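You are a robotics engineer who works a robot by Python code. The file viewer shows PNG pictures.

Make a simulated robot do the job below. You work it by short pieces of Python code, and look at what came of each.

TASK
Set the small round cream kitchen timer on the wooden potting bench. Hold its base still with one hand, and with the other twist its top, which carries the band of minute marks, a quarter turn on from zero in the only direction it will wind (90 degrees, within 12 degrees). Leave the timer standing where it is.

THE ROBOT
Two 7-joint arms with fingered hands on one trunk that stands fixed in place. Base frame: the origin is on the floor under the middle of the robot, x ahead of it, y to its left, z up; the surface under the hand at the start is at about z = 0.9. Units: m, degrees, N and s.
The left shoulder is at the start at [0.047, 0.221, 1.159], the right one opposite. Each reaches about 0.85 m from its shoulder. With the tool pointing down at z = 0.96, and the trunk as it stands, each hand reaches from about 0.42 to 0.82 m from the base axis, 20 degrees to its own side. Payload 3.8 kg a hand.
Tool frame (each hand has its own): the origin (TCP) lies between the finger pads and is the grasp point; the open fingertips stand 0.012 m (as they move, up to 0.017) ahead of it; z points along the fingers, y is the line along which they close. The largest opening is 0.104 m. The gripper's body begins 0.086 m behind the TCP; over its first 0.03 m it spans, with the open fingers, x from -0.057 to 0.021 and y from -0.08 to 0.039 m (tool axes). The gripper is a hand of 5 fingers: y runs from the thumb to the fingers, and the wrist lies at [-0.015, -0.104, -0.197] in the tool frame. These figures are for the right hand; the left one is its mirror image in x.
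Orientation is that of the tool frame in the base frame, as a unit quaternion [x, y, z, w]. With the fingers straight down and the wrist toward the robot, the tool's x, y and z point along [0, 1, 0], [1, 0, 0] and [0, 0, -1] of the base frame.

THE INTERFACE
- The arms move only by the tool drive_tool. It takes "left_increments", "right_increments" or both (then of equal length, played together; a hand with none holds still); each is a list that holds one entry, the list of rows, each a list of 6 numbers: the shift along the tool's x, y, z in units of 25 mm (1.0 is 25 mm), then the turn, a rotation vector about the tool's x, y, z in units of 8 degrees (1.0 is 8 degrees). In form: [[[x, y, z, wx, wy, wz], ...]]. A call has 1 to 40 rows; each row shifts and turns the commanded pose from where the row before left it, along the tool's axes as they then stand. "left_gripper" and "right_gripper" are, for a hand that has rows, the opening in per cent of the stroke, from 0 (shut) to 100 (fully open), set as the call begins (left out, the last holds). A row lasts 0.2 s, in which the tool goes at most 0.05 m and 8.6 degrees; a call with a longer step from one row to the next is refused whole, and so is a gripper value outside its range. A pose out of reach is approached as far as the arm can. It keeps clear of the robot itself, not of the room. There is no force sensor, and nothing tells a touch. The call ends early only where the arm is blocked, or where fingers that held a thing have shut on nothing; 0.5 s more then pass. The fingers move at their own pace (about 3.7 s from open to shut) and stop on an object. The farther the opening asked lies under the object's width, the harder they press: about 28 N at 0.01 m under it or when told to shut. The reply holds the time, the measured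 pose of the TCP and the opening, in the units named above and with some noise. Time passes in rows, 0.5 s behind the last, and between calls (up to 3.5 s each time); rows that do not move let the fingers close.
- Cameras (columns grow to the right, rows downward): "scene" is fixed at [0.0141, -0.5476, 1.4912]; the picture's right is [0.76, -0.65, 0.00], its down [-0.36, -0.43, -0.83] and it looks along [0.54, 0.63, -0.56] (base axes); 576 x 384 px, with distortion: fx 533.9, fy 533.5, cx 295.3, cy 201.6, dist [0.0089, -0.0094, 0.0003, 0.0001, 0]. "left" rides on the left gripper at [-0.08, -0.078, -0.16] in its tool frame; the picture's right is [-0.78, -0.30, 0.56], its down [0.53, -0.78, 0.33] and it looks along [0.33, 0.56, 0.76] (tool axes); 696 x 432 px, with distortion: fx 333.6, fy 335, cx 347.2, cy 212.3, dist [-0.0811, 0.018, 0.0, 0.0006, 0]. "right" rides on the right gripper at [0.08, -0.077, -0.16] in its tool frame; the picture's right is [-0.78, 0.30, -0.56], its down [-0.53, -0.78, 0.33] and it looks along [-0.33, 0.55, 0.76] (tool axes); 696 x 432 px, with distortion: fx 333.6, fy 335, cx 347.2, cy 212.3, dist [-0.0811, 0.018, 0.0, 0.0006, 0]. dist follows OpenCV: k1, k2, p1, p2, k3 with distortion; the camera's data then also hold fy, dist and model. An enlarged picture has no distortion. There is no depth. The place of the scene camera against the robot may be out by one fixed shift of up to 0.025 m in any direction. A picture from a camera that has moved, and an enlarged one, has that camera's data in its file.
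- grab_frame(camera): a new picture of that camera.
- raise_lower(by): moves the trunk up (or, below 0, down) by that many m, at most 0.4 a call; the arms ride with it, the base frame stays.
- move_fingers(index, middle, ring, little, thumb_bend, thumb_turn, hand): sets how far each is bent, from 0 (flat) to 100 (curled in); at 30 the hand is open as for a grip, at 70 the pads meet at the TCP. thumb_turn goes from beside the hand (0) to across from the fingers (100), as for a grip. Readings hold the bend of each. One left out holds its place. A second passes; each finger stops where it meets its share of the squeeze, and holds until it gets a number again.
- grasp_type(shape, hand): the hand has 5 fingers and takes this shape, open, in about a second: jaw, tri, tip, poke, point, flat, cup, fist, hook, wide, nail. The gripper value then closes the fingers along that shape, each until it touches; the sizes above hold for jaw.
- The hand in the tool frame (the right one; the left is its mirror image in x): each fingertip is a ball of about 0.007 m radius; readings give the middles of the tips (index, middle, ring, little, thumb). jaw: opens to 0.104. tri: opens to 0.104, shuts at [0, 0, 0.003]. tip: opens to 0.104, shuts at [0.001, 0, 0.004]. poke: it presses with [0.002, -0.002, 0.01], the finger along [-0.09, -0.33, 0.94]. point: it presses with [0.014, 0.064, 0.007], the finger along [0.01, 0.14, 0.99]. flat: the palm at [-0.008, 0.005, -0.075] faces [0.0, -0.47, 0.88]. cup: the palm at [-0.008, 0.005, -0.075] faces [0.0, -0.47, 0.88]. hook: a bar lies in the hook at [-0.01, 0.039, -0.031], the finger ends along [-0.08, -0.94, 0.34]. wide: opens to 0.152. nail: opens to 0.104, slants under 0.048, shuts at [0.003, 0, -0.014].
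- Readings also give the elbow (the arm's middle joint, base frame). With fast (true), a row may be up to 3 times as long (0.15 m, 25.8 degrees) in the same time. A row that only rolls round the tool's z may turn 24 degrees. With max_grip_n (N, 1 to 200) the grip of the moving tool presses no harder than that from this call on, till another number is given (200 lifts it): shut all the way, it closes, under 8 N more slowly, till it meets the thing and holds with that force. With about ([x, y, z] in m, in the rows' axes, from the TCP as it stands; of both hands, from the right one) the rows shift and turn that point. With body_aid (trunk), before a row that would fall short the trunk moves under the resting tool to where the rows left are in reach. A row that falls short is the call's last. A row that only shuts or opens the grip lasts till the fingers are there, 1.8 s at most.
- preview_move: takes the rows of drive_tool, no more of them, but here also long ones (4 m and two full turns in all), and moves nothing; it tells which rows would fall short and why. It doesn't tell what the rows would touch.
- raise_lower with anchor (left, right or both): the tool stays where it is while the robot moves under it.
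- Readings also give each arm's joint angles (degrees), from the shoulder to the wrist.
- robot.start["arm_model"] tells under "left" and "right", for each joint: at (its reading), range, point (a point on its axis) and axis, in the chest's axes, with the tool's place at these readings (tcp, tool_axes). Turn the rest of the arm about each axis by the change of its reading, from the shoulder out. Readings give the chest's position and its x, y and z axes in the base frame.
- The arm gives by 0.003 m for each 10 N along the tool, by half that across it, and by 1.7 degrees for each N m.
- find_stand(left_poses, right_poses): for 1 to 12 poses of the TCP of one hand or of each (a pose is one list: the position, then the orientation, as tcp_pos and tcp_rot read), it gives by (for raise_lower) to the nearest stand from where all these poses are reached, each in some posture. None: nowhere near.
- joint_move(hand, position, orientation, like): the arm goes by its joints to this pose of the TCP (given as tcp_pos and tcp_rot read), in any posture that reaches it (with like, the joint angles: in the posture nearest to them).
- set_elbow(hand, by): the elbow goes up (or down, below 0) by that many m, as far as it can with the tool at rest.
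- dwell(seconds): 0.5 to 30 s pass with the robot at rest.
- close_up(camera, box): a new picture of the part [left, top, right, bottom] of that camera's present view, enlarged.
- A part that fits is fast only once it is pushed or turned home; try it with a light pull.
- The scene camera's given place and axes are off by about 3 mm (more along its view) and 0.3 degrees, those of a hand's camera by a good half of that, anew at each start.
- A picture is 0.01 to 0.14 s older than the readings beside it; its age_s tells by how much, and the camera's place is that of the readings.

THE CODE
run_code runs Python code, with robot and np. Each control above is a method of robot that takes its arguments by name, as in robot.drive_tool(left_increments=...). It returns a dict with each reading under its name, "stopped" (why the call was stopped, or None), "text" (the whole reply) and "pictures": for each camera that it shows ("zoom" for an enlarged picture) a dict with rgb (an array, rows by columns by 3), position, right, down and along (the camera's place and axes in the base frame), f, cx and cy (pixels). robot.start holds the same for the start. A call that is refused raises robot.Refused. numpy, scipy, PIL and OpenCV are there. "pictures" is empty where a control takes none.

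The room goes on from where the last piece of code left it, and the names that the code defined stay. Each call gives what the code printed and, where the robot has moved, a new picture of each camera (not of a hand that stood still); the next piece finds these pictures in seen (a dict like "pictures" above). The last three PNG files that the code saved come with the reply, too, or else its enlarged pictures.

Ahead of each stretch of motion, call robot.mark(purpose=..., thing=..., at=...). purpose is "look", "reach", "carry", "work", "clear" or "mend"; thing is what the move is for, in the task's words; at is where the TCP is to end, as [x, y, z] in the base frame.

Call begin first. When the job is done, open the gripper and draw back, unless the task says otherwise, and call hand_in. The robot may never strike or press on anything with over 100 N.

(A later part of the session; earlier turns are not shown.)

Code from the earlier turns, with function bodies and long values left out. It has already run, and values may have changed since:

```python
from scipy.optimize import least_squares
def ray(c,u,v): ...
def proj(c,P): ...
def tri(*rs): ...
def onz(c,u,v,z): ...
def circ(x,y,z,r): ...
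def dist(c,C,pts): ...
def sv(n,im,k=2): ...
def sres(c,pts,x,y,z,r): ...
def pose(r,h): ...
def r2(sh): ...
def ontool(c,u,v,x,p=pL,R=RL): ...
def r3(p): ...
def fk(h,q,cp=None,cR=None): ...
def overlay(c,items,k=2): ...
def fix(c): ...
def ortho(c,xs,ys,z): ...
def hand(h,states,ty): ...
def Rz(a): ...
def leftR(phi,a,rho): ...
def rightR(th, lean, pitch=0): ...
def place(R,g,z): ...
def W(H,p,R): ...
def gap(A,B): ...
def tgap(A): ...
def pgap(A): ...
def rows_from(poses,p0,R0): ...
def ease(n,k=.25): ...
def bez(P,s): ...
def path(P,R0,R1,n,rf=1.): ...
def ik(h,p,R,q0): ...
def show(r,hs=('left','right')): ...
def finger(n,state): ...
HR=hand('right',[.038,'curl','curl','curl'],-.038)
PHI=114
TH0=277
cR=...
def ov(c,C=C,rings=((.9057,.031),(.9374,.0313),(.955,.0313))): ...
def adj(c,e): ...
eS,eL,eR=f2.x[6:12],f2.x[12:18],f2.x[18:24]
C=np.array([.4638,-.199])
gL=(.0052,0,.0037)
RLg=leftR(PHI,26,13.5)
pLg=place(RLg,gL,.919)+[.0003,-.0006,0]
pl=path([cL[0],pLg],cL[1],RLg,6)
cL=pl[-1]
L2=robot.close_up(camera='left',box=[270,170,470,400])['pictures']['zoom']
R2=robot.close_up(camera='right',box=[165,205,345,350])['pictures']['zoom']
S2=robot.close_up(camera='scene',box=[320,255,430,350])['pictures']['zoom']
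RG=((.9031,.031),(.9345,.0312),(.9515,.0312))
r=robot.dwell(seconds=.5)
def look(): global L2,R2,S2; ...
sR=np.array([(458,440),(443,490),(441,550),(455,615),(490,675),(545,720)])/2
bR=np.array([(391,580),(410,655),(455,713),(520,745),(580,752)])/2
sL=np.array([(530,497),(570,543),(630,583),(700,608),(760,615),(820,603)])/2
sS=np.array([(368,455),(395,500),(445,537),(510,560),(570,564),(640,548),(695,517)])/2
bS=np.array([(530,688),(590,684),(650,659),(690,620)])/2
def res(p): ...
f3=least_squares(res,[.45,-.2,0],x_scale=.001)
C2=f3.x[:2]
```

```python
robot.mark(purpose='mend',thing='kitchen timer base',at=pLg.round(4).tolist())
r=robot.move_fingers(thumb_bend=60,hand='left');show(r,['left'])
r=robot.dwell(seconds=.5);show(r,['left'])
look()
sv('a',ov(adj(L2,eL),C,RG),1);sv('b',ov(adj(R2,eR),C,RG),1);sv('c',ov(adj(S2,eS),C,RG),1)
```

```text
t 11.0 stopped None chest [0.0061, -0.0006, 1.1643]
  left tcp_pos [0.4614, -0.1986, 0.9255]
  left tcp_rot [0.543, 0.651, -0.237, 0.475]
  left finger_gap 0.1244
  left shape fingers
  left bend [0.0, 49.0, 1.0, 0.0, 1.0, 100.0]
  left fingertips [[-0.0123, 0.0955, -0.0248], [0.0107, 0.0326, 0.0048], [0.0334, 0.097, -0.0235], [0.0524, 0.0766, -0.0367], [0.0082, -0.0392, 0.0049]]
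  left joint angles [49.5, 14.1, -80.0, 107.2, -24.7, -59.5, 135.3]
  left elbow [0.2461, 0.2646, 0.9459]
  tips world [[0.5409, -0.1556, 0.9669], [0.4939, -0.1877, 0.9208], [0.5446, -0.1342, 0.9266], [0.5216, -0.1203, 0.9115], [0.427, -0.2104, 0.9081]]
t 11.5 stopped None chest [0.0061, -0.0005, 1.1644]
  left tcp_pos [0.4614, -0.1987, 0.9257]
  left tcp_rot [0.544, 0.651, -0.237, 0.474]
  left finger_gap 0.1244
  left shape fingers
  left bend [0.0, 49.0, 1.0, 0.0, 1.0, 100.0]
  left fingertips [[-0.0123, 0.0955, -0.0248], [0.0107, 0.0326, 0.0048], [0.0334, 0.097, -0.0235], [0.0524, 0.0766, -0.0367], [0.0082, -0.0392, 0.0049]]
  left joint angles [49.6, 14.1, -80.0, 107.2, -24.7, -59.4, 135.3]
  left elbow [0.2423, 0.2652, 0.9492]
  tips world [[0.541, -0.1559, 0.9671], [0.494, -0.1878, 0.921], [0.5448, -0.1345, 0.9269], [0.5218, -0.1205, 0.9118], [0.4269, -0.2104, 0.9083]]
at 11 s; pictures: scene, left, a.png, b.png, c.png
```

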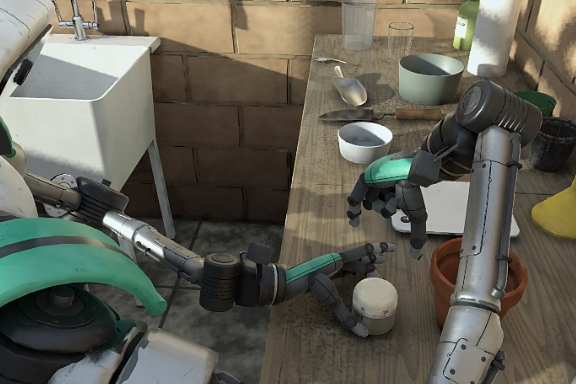

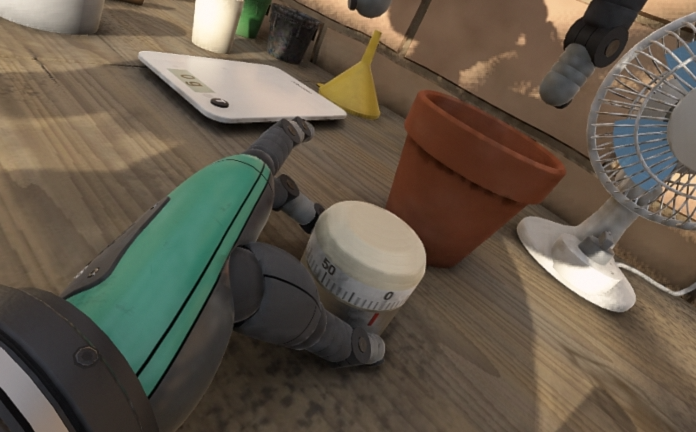

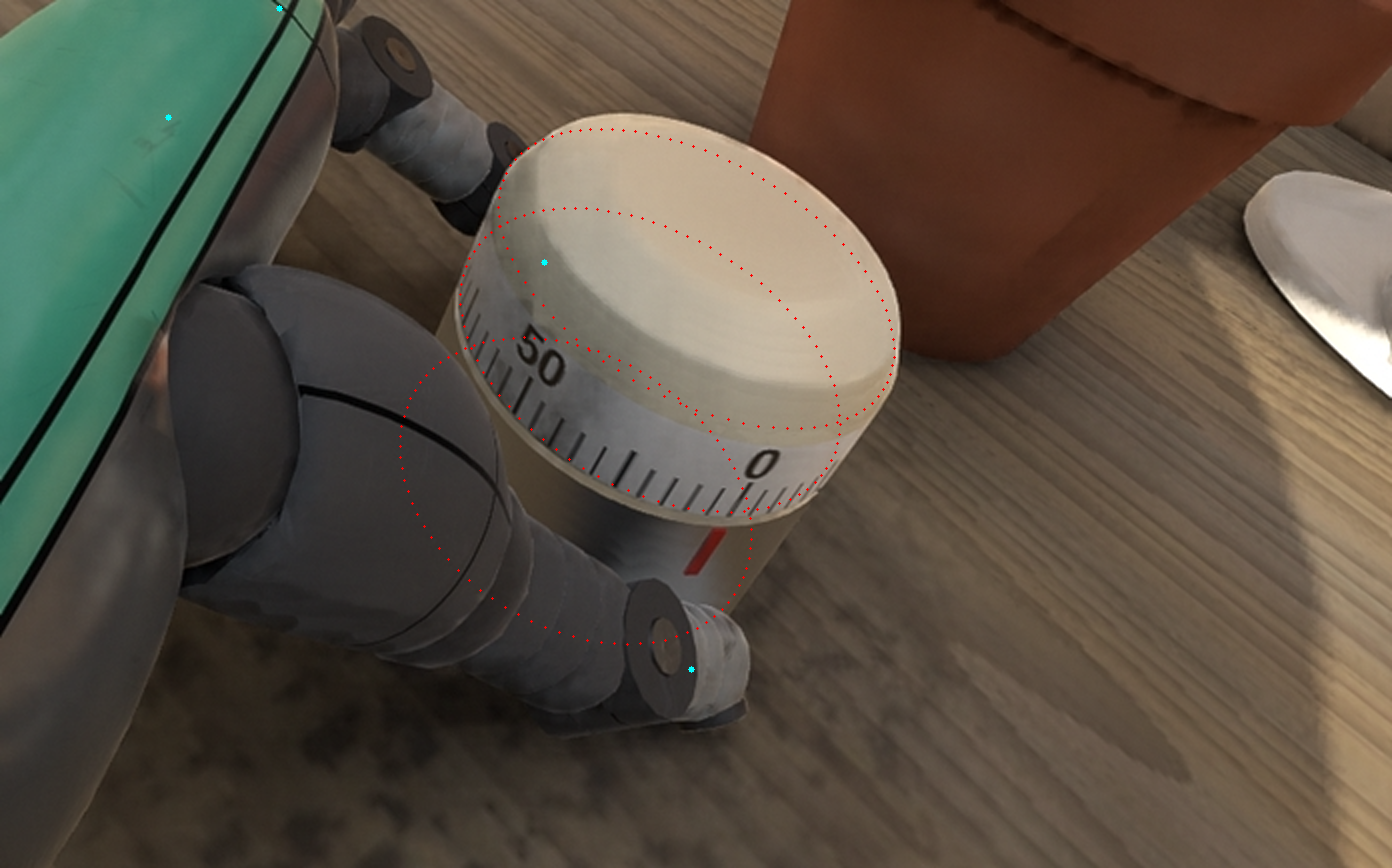

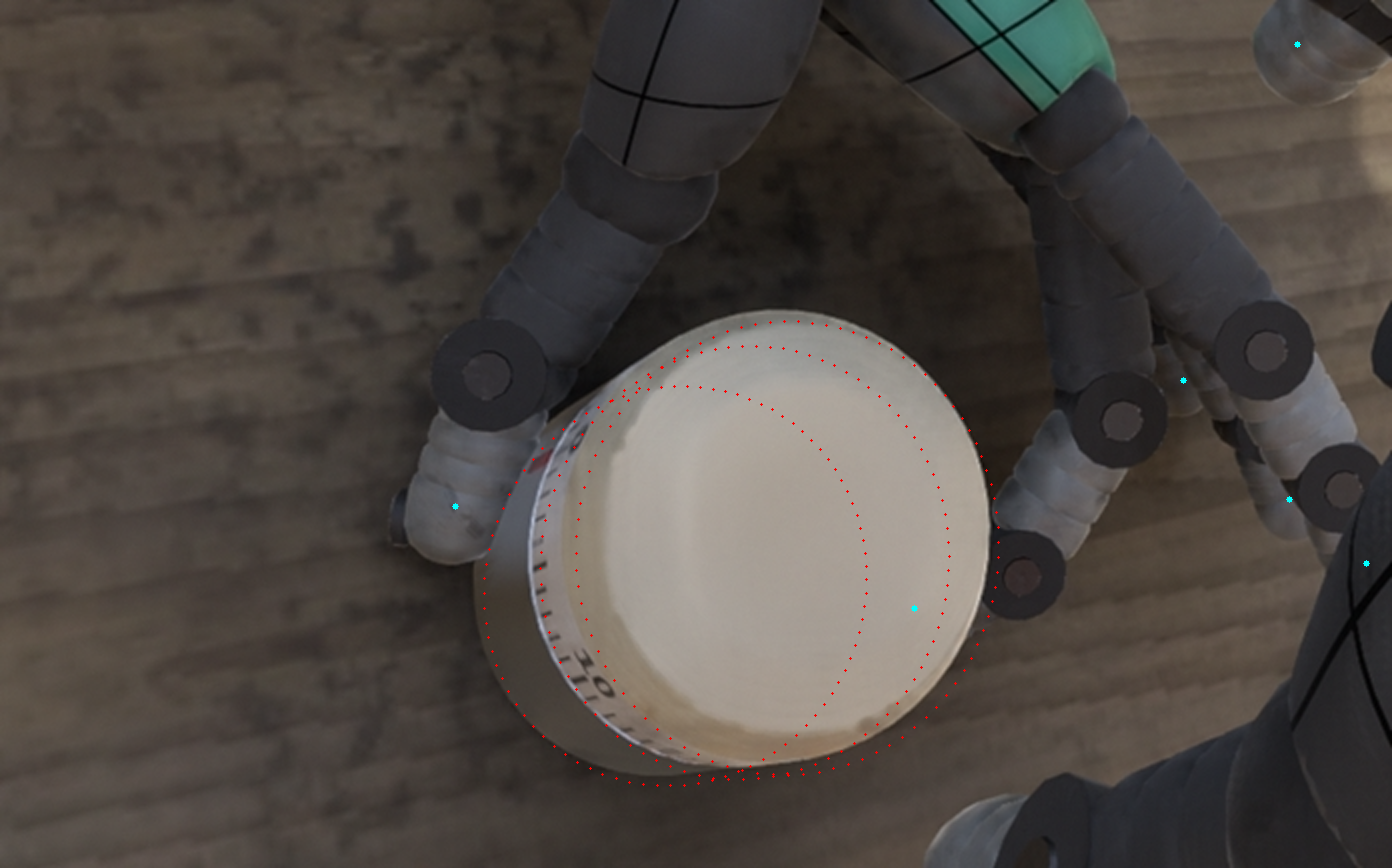

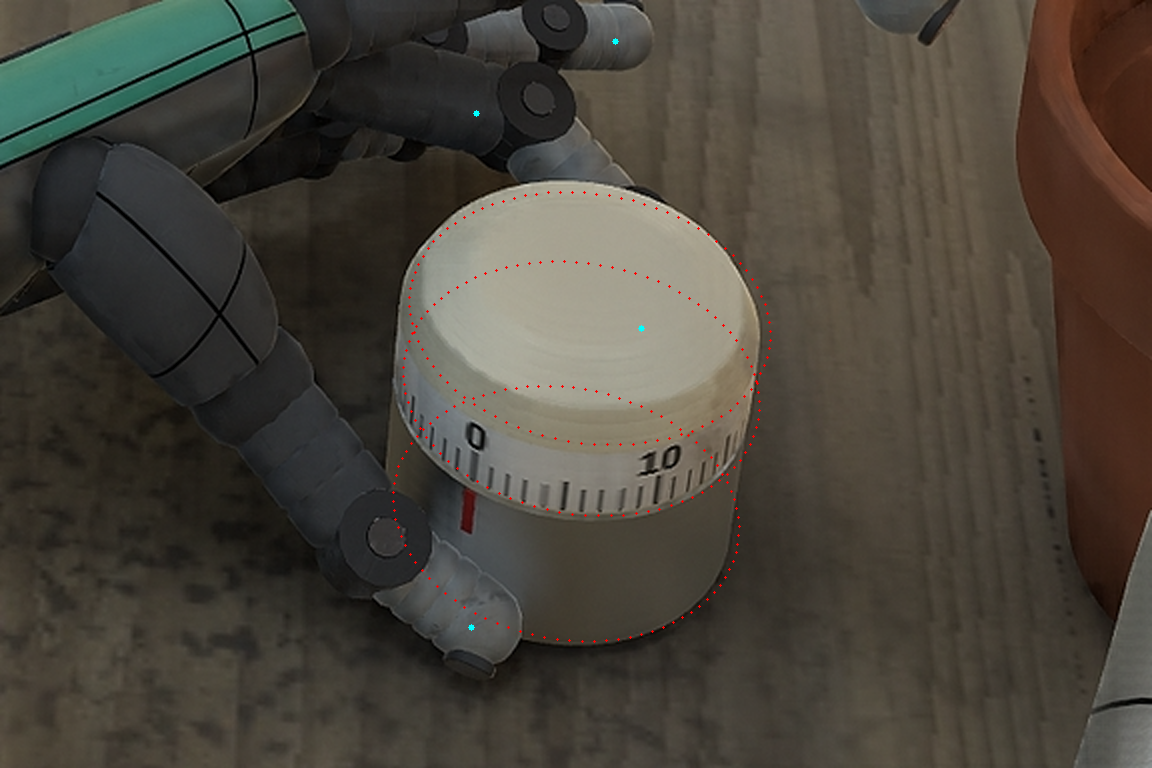

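```python
sR=np.array([(575,420),(548,462),(531,520),(529,575),(541,635),(575,695),(630,742)])/2;bR=np.array([(474,600),(490,670),(530,728),(590,764),(660,775)])/2
sL=np.array([(455,310),(470,370),(510,424),(570,470),(640,508),(720,526),(790,514)])/2
sS=np.array([(397,410),(425,458),(475,492),(540,516),(600,520),(670,505),(725,470)])/2;bS=np.array([(545,644),(610,641),(670,620),(715,578)])/2
def res(p):
    x,y,dz,x2,y2=p
    return np.r_[sres(adj(R2,eR),sR,x,y,.9345+dz,.0312),sres(adj(R2,eR),bR,x2,y2,.9031+dz,.031),sres(adj(L2,eL),sL,x,y,.9345+dz,.0312)*.5,sres(adj(S2,eS),sS,x,y,.9345+dz,.0312),sres(adj(S2,eS),bS,x2,y2,.9031+dz,.031)]
f3=least_squares(res,[.46,-.2,0,.46,-.2],x_scale=.001);print(f3.x,np.abs(f3.fun).max())
C0=C.copy();C=(f3.x[:2]*2+f3.x[3:])/3;print(C)
gR=(.0007,0,.0035)
RRg=rightR(TH0,0);pRg=place(RRg,gR,.947)
A=W(hand('left',['flat',.0326,'flat','flat'],-.039),*pose(r,'left'))
HRo=hand('right',[.047,'curl','curl','curl'],-.048)
print([gap(A,W(HRo,pRg+[0,0,d],RRg)) for d in (0,.02,.04,.06)],pgap(W(HRo,pRg,RRg)))
for t in range(0,111,10):
    R_=rightR(TH0-t,0);B=W(HR,place(R_,gR,.947),R_);print(t,gap(A,B),pgap(B))
pr=path([cR[0],pRg],cR[1],RRg,8)
print(robot.preview_move(right_increments=[rows_from(pr+[(place(rightR(TH0-t,0),gR,.947),rightR(TH0-t,0)) for t in np.arange(8,105,8)],*cR)])['text'])
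```

```text
[ 0.46132746 -0.1985578   0.00012733  0.46144897 -0.19855093] 0.557491818441877
[ 0.46136796 -0.19855551]
[(np.float64(6.3), 'palm', 'i1'), (np.float64(3.2), 'palm', 'i2'), (np.float64(3.9), 'palm', 'i2'), (np.float64(17.0), 'palm', 'i2')] (np.float64(27.3), 'l2')
0 (np.float64(10.5), 'palm', 'i0') (np.float64(27.3), 'l2')
10 (np.float64(8.3), 'palm', 'i0') (np.float64(20.8), 'l2')
20 (np.float64(8.0), 'palm', 'i0') (np.float64(15.8), 'l2')
30 (np.float64(6.7), 'i0', 'i1') (np.float64(12.7), 'l2')
40 (np.float64(6.2), 'm1', 'i2') (np.float64(11.8), 'l2')
50 (np.float64(3.6), 'm1', 'i2') (np.float64(11.7), 'l1')
60 (np.float64(2.9), 'm1', 'i2') (np.float64(9.1), 'l0')
70 (np.float64(4.1), 'm1', 'i2') (np.float64(7.6), 'l0')
80 (np.float64(7.1), 'm1', 'i2') (np.float64(8.5), 'l0')
90 (np.float64(5.4), 't1', 't2') (np.float64(11.7), 'l0')
100 (np.float64(2.4), 't1', 't2') (np.float64(17.0), 'l0')
110 (np.float64(0.1), 't1', 't2') (np.float64(20.9), 'palm')
every row is in reach
right fingertips at the last pose, as now bent (base frame): [[0.508, -0.204, 0.948], [0.457, -0.207, 0.999], [0.451, -0.222, 1.008], [0.449, -0.234, 1.014], [0.414, -0.192, 0.949]]
at 11 s; pictures: scene
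```

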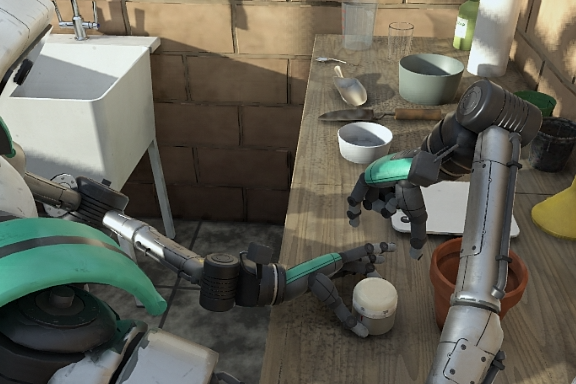

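```python
for n,a,b in(('pip cap',(1122,420),(400,55)),('dip cap',(1022,577),(515,148))):
    p,e=tri(ray(adj(R2,eR),a[0]/2,a[1]/2),ray(adj(L2,eL),b[0]/2,b[1]/2));d=p[:2]-C;print(n,p.round(4),np.round(e,4),np.linalg.norm(d).round(4),np.degrees(np.arctan2(d[1],d[0])).round())
ZR=.947
pr=path([cR[0],pRg+[0,-.004,.04],pRg],cR[1],RRg,8)
robot.mark(purpose='reach',thing='kitchen timer top',at=pRg.round(4).tolist())
r=robot.drive_tool(right_increments=[rows_from(pr,*cR)]);cR=pr[-1];show(r);print(pRg)
def look():
    global L2,R2,S2
    L2=robot.close_up(camera='left',box=[270,150,470,380])['pictures']['zoom']
    R2=robot.close_up(camera='right',box=[220,160,460,390])['pictures']['zoom']
    S2=robot.close_up(camera='scene',box=[320,245,430,350])['pictures']['zoom']
look()
```

```text
pip cap [ 0.4996 -0.1533  0.9501] [0.0003 0.0003] 0.0593 50.0
dip cap [ 0.5028 -0.1781  0.9361] [0.0009 0.0009] 0.0462 26.0
t 13.3 stopped None chest [0.0061, -0.0006, 1.1643]
  left tcp_pos [0.4613, -0.1987, 0.9257]
  left tcp_rot [0.544, 0.651, -0.237, 0.474]
  left finger_gap 0.1244
  left shape fingers
  left bend [0.0, 49.0, 1.0, 0.0, 1.0, 100.0]
  left fingertips [[-0.0123, 0.0955, -0.0248], [0.0107, 0.0326, 0.0048], [0.0334, 0.097, -0.0235], [0.0524, 0.0766, -0.0367], [0.0082, -0.0392, 0.0049]]
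  left joint angles [49.5, 14.1, -80.0, 107.2, -24.7, -59.5, 135.3]
  left elbow [0.2423, 0.2652, 0.9492]
  tips world [[0.5409, -0.1559, 0.9671], [0.4939, -0.1878, 0.921], [0.5447, -0.1345, 0.9269], [0.5217, -0.1205, 0.9118], [0.4268, -0.2104, 0.9083]]
  right tcp_pos [0.4627, -0.197, 0.9509]
  right tcp_rot [-0.059, 0.998, -0.002, 0.001]
  right finger_gap 0.08
  right shape tip
  right bend [39.0, 93.0, 95.0, 96.0, 39.0, 99.0]
  right fingertips [[0.0009, 0.0469, 0.0039], [-0.0091, -0.0029, -0.0471], [-0.0253, -0.0071, -0.0558], [-0.0363, -0.0078, -0.0621], [0.0006, -0.0478, 0.0026]]
  right joint angles [56.0, 51.7, -37.4, 98.8, 100.4, -92.0, -58.6]
  right elbow [0.2061, -0.4386, 1.0491]
  tips world [[0.4563, -0.1505, 0.9468], [0.472, -0.1986, 0.998], [0.4885, -0.2009, 1.0068], [0.4995, -0.2002, 1.0131], [0.4677, -0.2445, 0.9485]]
[ 0.46206275 -0.1984702   0.9505    ]
at 13 s; pictures: scene, right, 046_zoom.png, 047_zoom.png, 048_zoom.png
```

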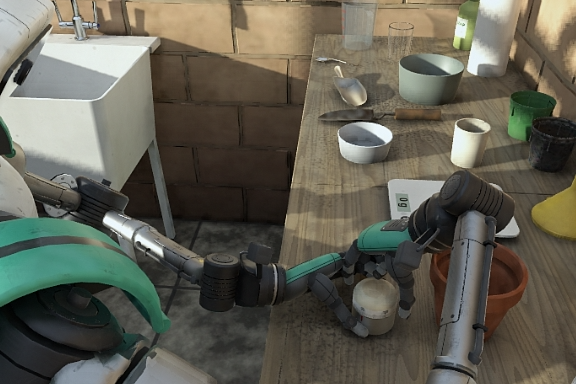

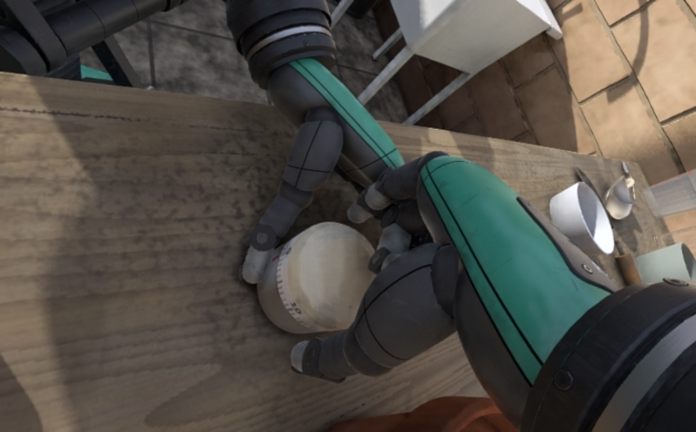

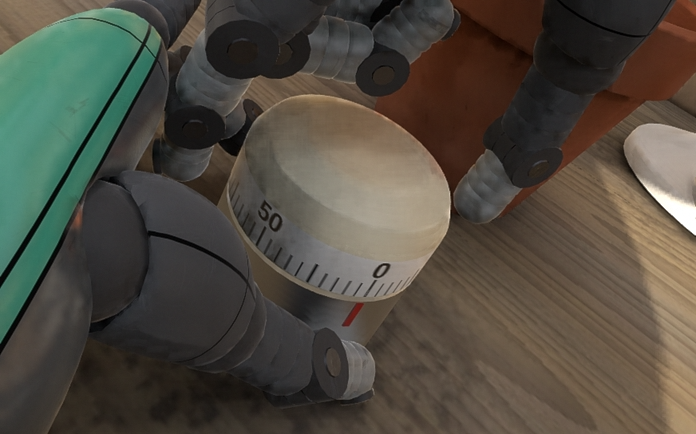

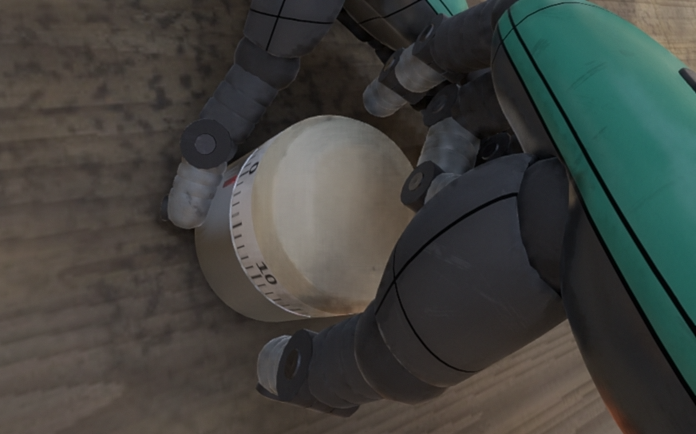

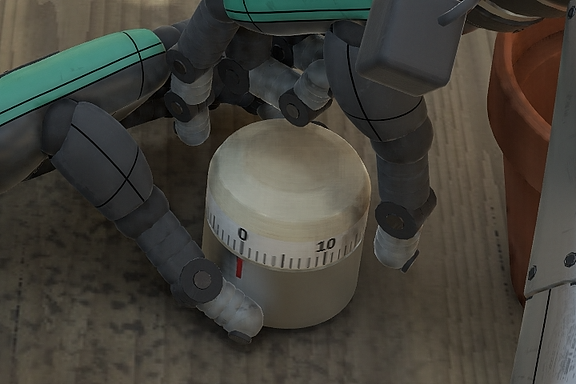

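```python
off=np.array([-.0004,-.0012,0.0003])
pr=[(pRg+off,RRg)]*5
robot.mark(purpose='reach',thing='kitchen timer top',at=(pRg+off).round(4).tolist())
r=robot.drive_tool(right_increments=[rows_from(pr,*cR)],right_gripper=45,max_grip_n=18);cR=pr[-1];show(r)
look()
```

```text
t 14.8 stopped None chest [0.0061, -0.0005, 1.1644]
  left tcp_pos [0.4612, -0.1989, 0.9256]
  left tcp_rot [0.544, 0.651, -0.237, 0.474]
  left finger_gap 0.1245
  left shape fingers
  left bend [0.0, 49.0, 1.0, 0.0, 1.0, 100.0]
  left fingertips [[-0.0123, 0.0955, -0.0248], [0.0107, 0.0326, 0.0048], [0.0334, 0.097, -0.0235], [0.0524, 0.0766, -0.0367], [0.0082, -0.0392, 0.0049]]
  left joint angles [49.5, 14.1, -80.1, 107.2, -24.7, -59.5, 135.3]
  left elbow [0.2467, 0.2646, 0.9476]
  tips world [[0.5408, -0.1561, 0.967], [0.4938, -0.188, 0.9209], [0.5446, -0.1347, 0.9268], [0.5216, -0.1207, 0.9117], [0.4267, -0.2106, 0.9082]]
  right tcp_pos [0.462, -0.198, 0.9507]
  right tcp_rot [-0.057, 0.998, -0.001, 0.001]
  right finger_gap 0.0541
  right shape tip
  right bend [48.0, 97.0, 99.0, 100.0, 50.0, 100.0]
  right fingertips [[0.0006, 0.0349, 0.004], [-0.0088, -0.003, -0.0538], [-0.0246, -0.007, -0.062], [-0.0359, -0.0075, -0.0668], [0.0014, -0.0357, 0.0036]]
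  right joint angles [55.9, 51.9, -37.3, 98.9, 100.5, -92.0, -58.6]
  right elbow [0.2069, -0.4381, 1.0498]
  tips world [[0.4574, -0.1634, 0.9466], [0.471, -0.1999, 1.0045], [0.4871, -0.202, 1.0128], [0.4984, -0.2012, 1.0176], [0.4647, -0.2336, 0.9472]]
at 15 s; pictures: scene, right, 051_zoom.png, 052_zoom.png, 053_zoom.png
```

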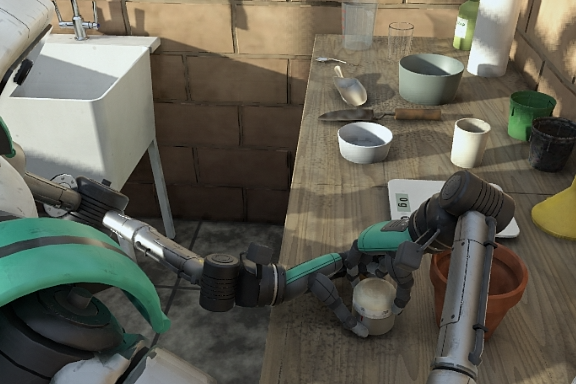

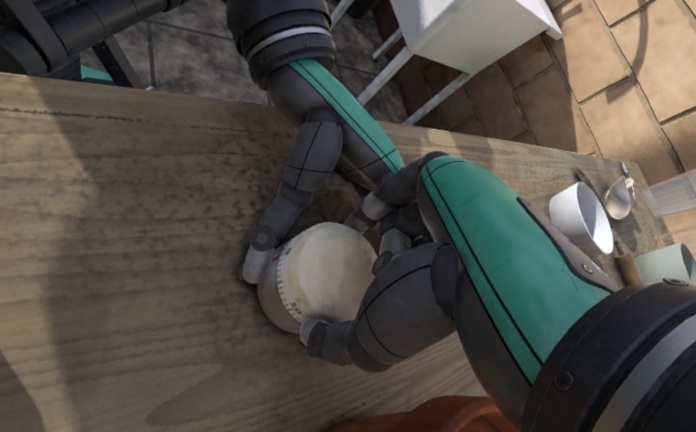

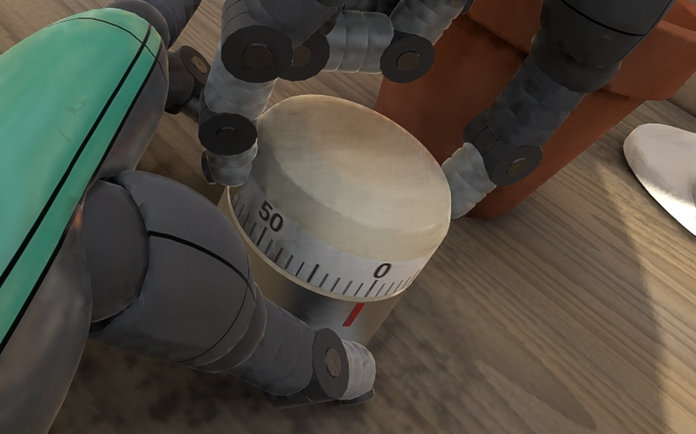

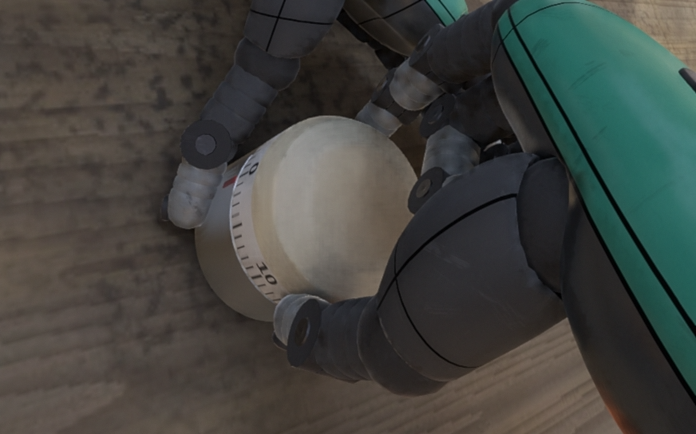

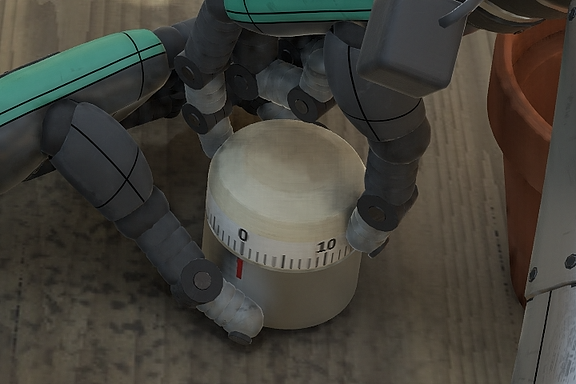

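```python
def tw(t):
    R_=rightR(TH0-t,0);return place(R_,gR,ZR)+off+[0,0,.0005*min(1,t/30)],R_
robot.mark(purpose='work',thing='kitchen timer top',at=tw(90)[0].round(4).tolist())
pr=[tw(t) for t in (3,8,14,20,26,30)]
r=robot.drive_tool(right_increments=[rows_from(pr,*cR)]);cR=pr[-1];show(r)
look()
```

```text
t 16.4 stopped None chest [0.006, -0.0007, 1.1648]
  left tcp_pos [0.4612, -0.1991, 0.9256]
  left tcp_rot [0.544, 0.651, -0.237, 0.474]
  left finger_gap 0.1245
  left shape fingers
  left bend [0.0, 49.0, 1.0, 0.0, 1.0, 100.0]
  left fingertips [[-0.0123, 0.0955, -0.0248], [0.0107, 0.0326, 0.0048], [0.0334, 0.097, -0.0235], [0.0524, 0.0766, -0.0367], [0.0082, -0.0392, 0.0049]]
  left joint angles [49.5, 14.1, -80.1, 107.1, -24.7, -59.4, 135.4]
  left elbow [0.2467, 0.2646, 0.9476]
  tips world [[0.5408, -0.1563, 0.967], [0.4938, -0.1882, 0.9209], [0.5446, -0.1349, 0.9268], [0.5216, -0.1209, 0.9117], [0.4267, -0.2108, 0.9082]]
  right tcp_pos [0.4618, -0.1984, 0.9509]
  right tcp_rot [0.199, 0.98, 0.001, 0.0]
  right finger_gap 0.0532
  right shape tip
  right bend [48.0, 100.0, 100.0, 100.0, 51.0, 100.0]
  right fingertips [[0.001, 0.0337, 0.0036], [-0.0084, -0.0025, -0.0588], [-0.0262, -0.0039, -0.0665], [-0.0367, -0.0052, -0.0702], [-0.0007, -0.0356, 0.0034]]
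  right joint angles [49.0, 61.9, -34.8, 112.2, 92.2, -74.2, -29.3]
  right elbow [0.1646, -0.4703, 1.0615]
  tips world [[0.474, -0.167, 0.9474], [0.4685, -0.2041, 1.0097], [0.4844, -0.2123, 1.0174], [0.4935, -0.2176, 1.0211], [0.4486, -0.2314, 0.9474]]
at 16 s; pictures: scene, right, 056_zoom.png, 057_zoom.png, 058_zoom.png
```

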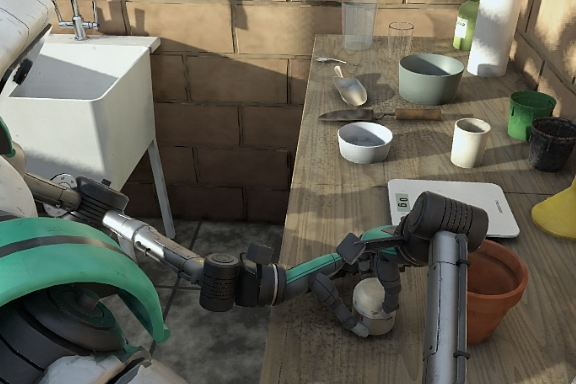

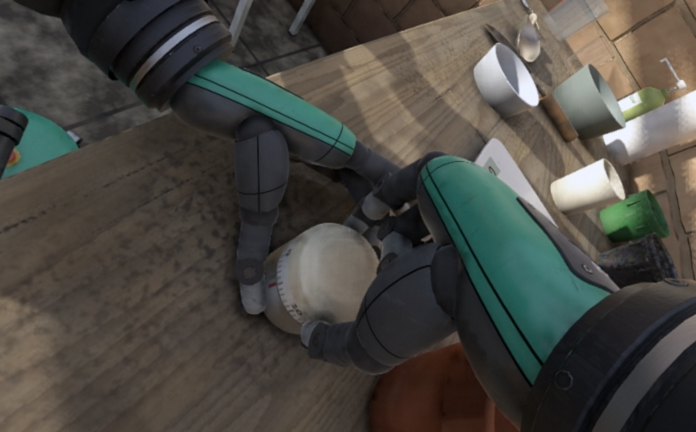

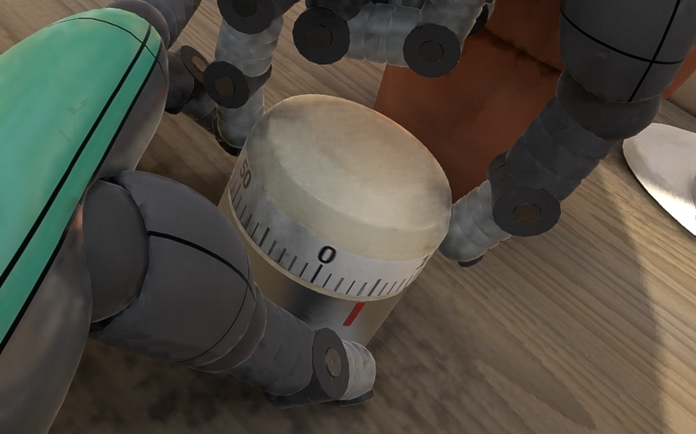

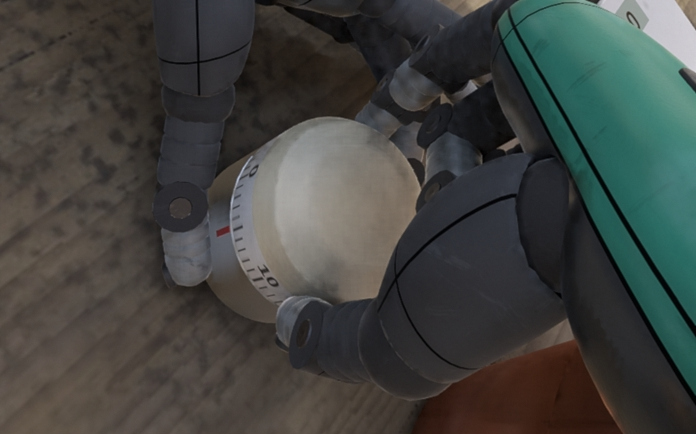

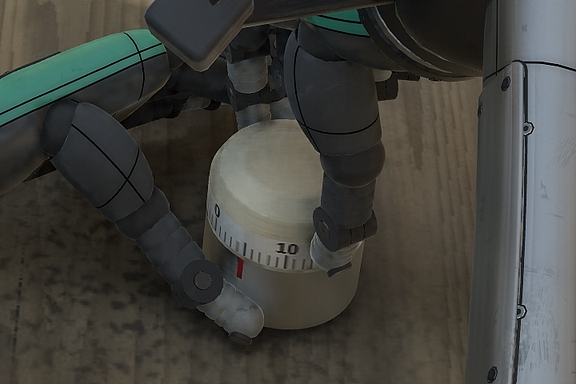

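```python
pr=[tw(t) for t in (34,41,48,55,62,69,76,83,89,92)]
r=robot.drive_tool(right_increments=[rows_from(pr,*cR)]);cR=pr[-1];show(r)
look()
sv('a',L2);sv('b',R2);sv('c',S2)
```

```text
t 19.0 stopped None chest [0.0059, -0.0007, 1.1648]
  left tcp_pos [0.4613, -0.1998, 0.926]
  left tcp_rot [0.544, 0.651, -0.237, 0.474]
  left finger_gap 0.1246
  left shape fingers
  left bend [0.0, 50.0, 1.0, 0.0, 1.0, 100.0]
  left fingertips [[-0.0123, 0.0955, -0.0248], [0.0107, 0.0326, 0.0048], [0.0334, 0.097, -0.0235], [0.0524, 0.0766, -0.0367], [0.0082, -0.0392, 0.0049]]
  left joint angles [49.5, 14.1, -80.1, 107.1, -24.8, -59.4, 135.4]
  left elbow [0.2467, 0.2646, 0.9476]
  tips world [[0.5409, -0.157, 0.9674], [0.4939, -0.1889, 0.9213], [0.5447, -0.1356, 0.9272], [0.5217, -0.1216, 0.9121], [0.4268, -0.2115, 0.9086]]
  right tcp_pos [0.4611, -0.2001, 0.9518]
  right tcp_rot [0.676, 0.737, 0.002, 0.001]
  right finger_gap 0.0529
  right shape tip
  right bend [49.0, 100.0, 100.0, 100.0, 51.0, 100.0]
  right fingertips [[0.001, 0.0337, 0.0036], [-0.0084, -0.0025, -0.0588], [-0.0262, -0.0039, -0.0665], [-0.0367, -0.0052, -0.0702], [-0.0007, -0.0356, 0.0034]]
  right joint angles [47.0, 62.5, -38.0, 131.2, 48.6, -83.1, 49.3]
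  right elbow [0.1612, -0.4748, 1.0561]
  tips world [[0.4946, -0.1962, 0.9483], [0.4591, -0.2088, 1.0106], [0.4592, -0.2266, 1.0183], [0.4588, -0.2372, 1.0219], [0.4257, -0.2039, 0.9482]]
at 19 s; pictures: scene, right, a.png, b.png, c.png
```

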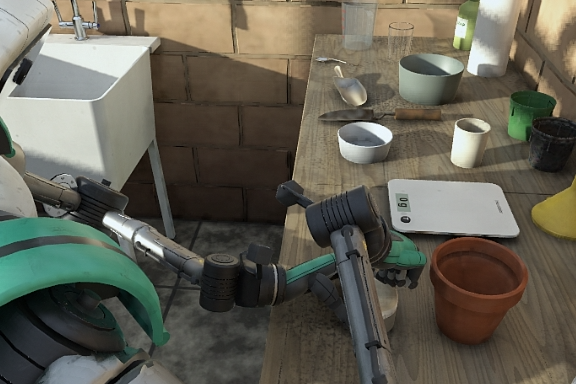

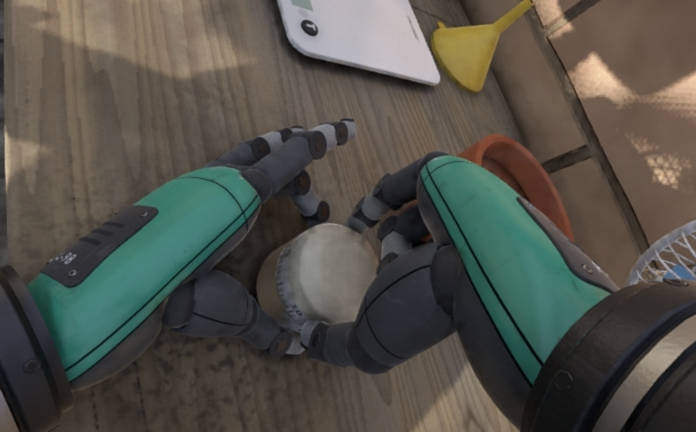

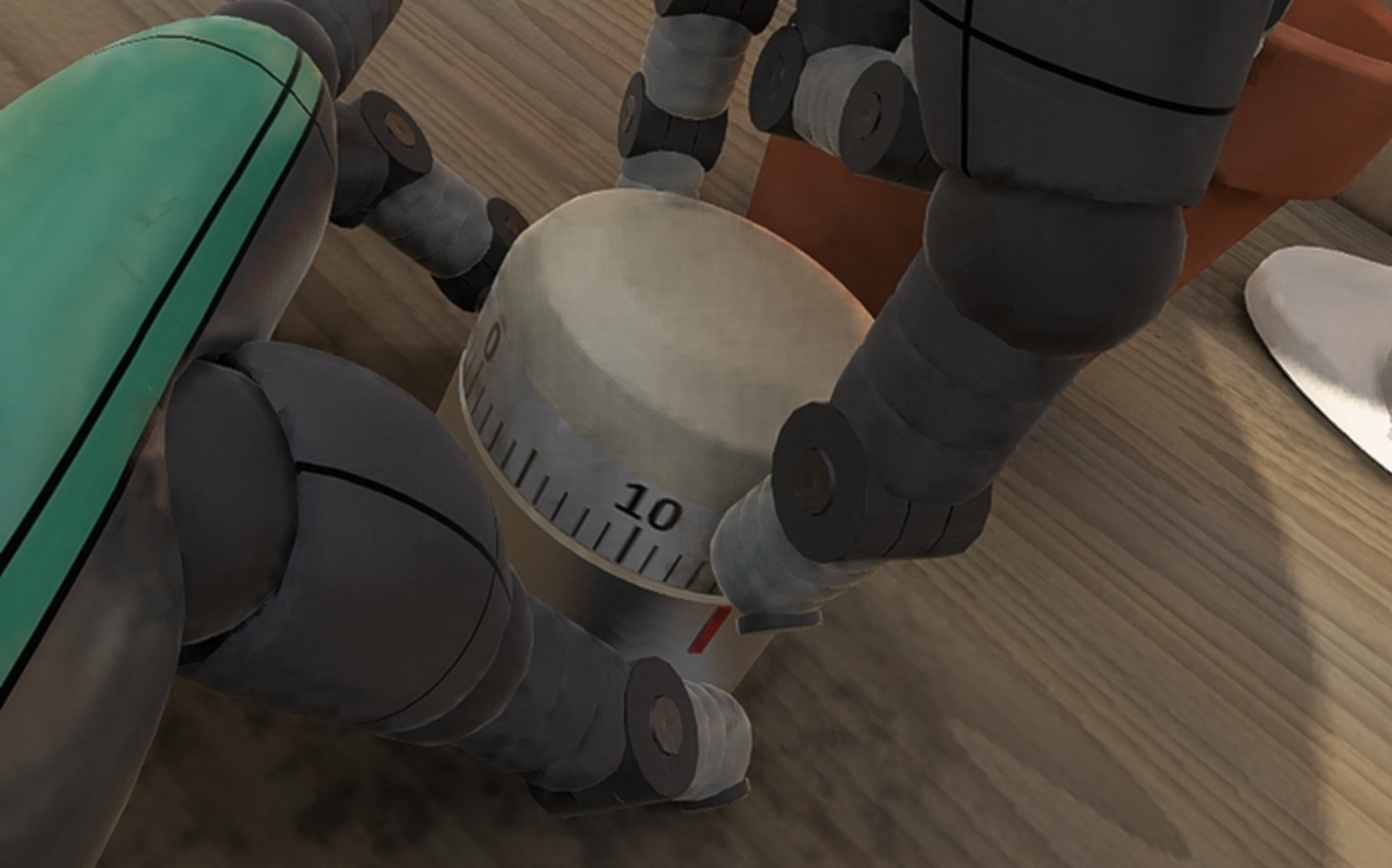

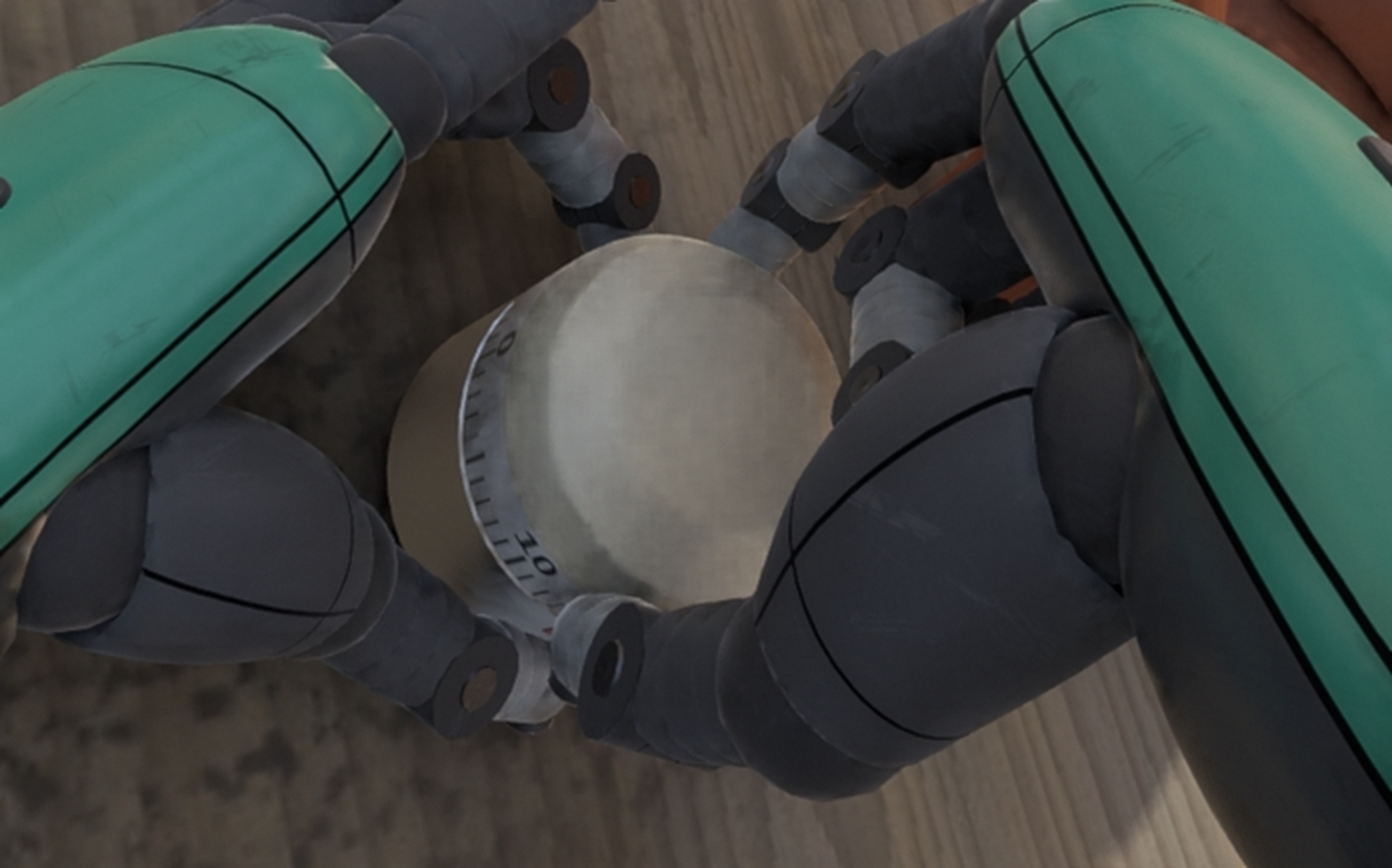

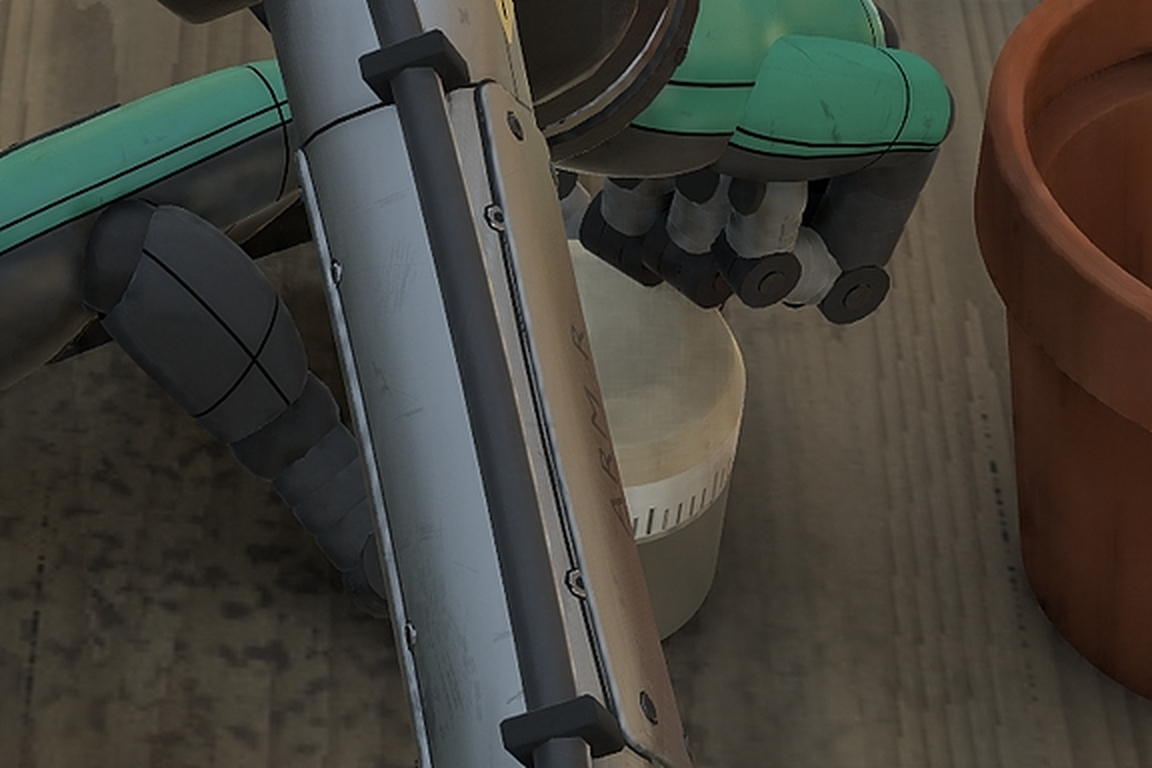

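```python
pRout=cR[0]+[-.02,-.06,.16]
robot.mark(purpose='clear',thing='kitchen timer top',at=pRout.round(4).tolist())
r=robot.drive_tool(right_increments=[[[0]*6]*3],right_gripper=80);show(r,['right'])
look()
sv('a',L2)
def azim(c,u,v,C_=None,rad=.0312):
    C_=C if C_ is None else C_
    o,d=ray(c,u,v);q=o[:2]-C_;a=d[:2]@d[:2];b=q@d[:2];t=(-b-np.sqrt(b*b-a*(q@q-rad**2)))/a;p=o+d*t
    return np.degrees(np.arctan2(p[1]-C_[1],p[0]-C_[0]))%360,p[2]
```

```text
t 20.8 stopped None chest [0.0059, -0.0007, 1.1648]
  right tcp_pos [0.4613, -0.2004, 0.9516]
  right tcp_rot [0.676, 0.737, 0.002, 0.001]
  right finger_gap 0.0855
  right shape tip
  right bend [38.0, 93.0, 95.0, 97.0, 37.0, 98.0]
  right fingertips [[0.0, 0.0487, 0.0039], [-0.0087, -0.0042, -0.0476], [-0.0247, -0.0071, -0.0551], [-0.0361, -0.0082, -0.0627], [0.0002, -0.0492, 0.0031]]
  right joint angles [47.0, 62.5, -38.0, 131.2, 48.6, -83.0, 49.2]
  right elbow [0.1612, -0.4748, 1.0561]
  tips world [[0.5098, -0.1962, 0.9479], [0.4577, -0.2095, 0.9992], [0.4561, -0.2257, 1.0066], [0.456, -0.2372, 1.0142], [0.4123, -0.2044, 0.9483]]
at 21 s; pictures: scene, right, a.png
```

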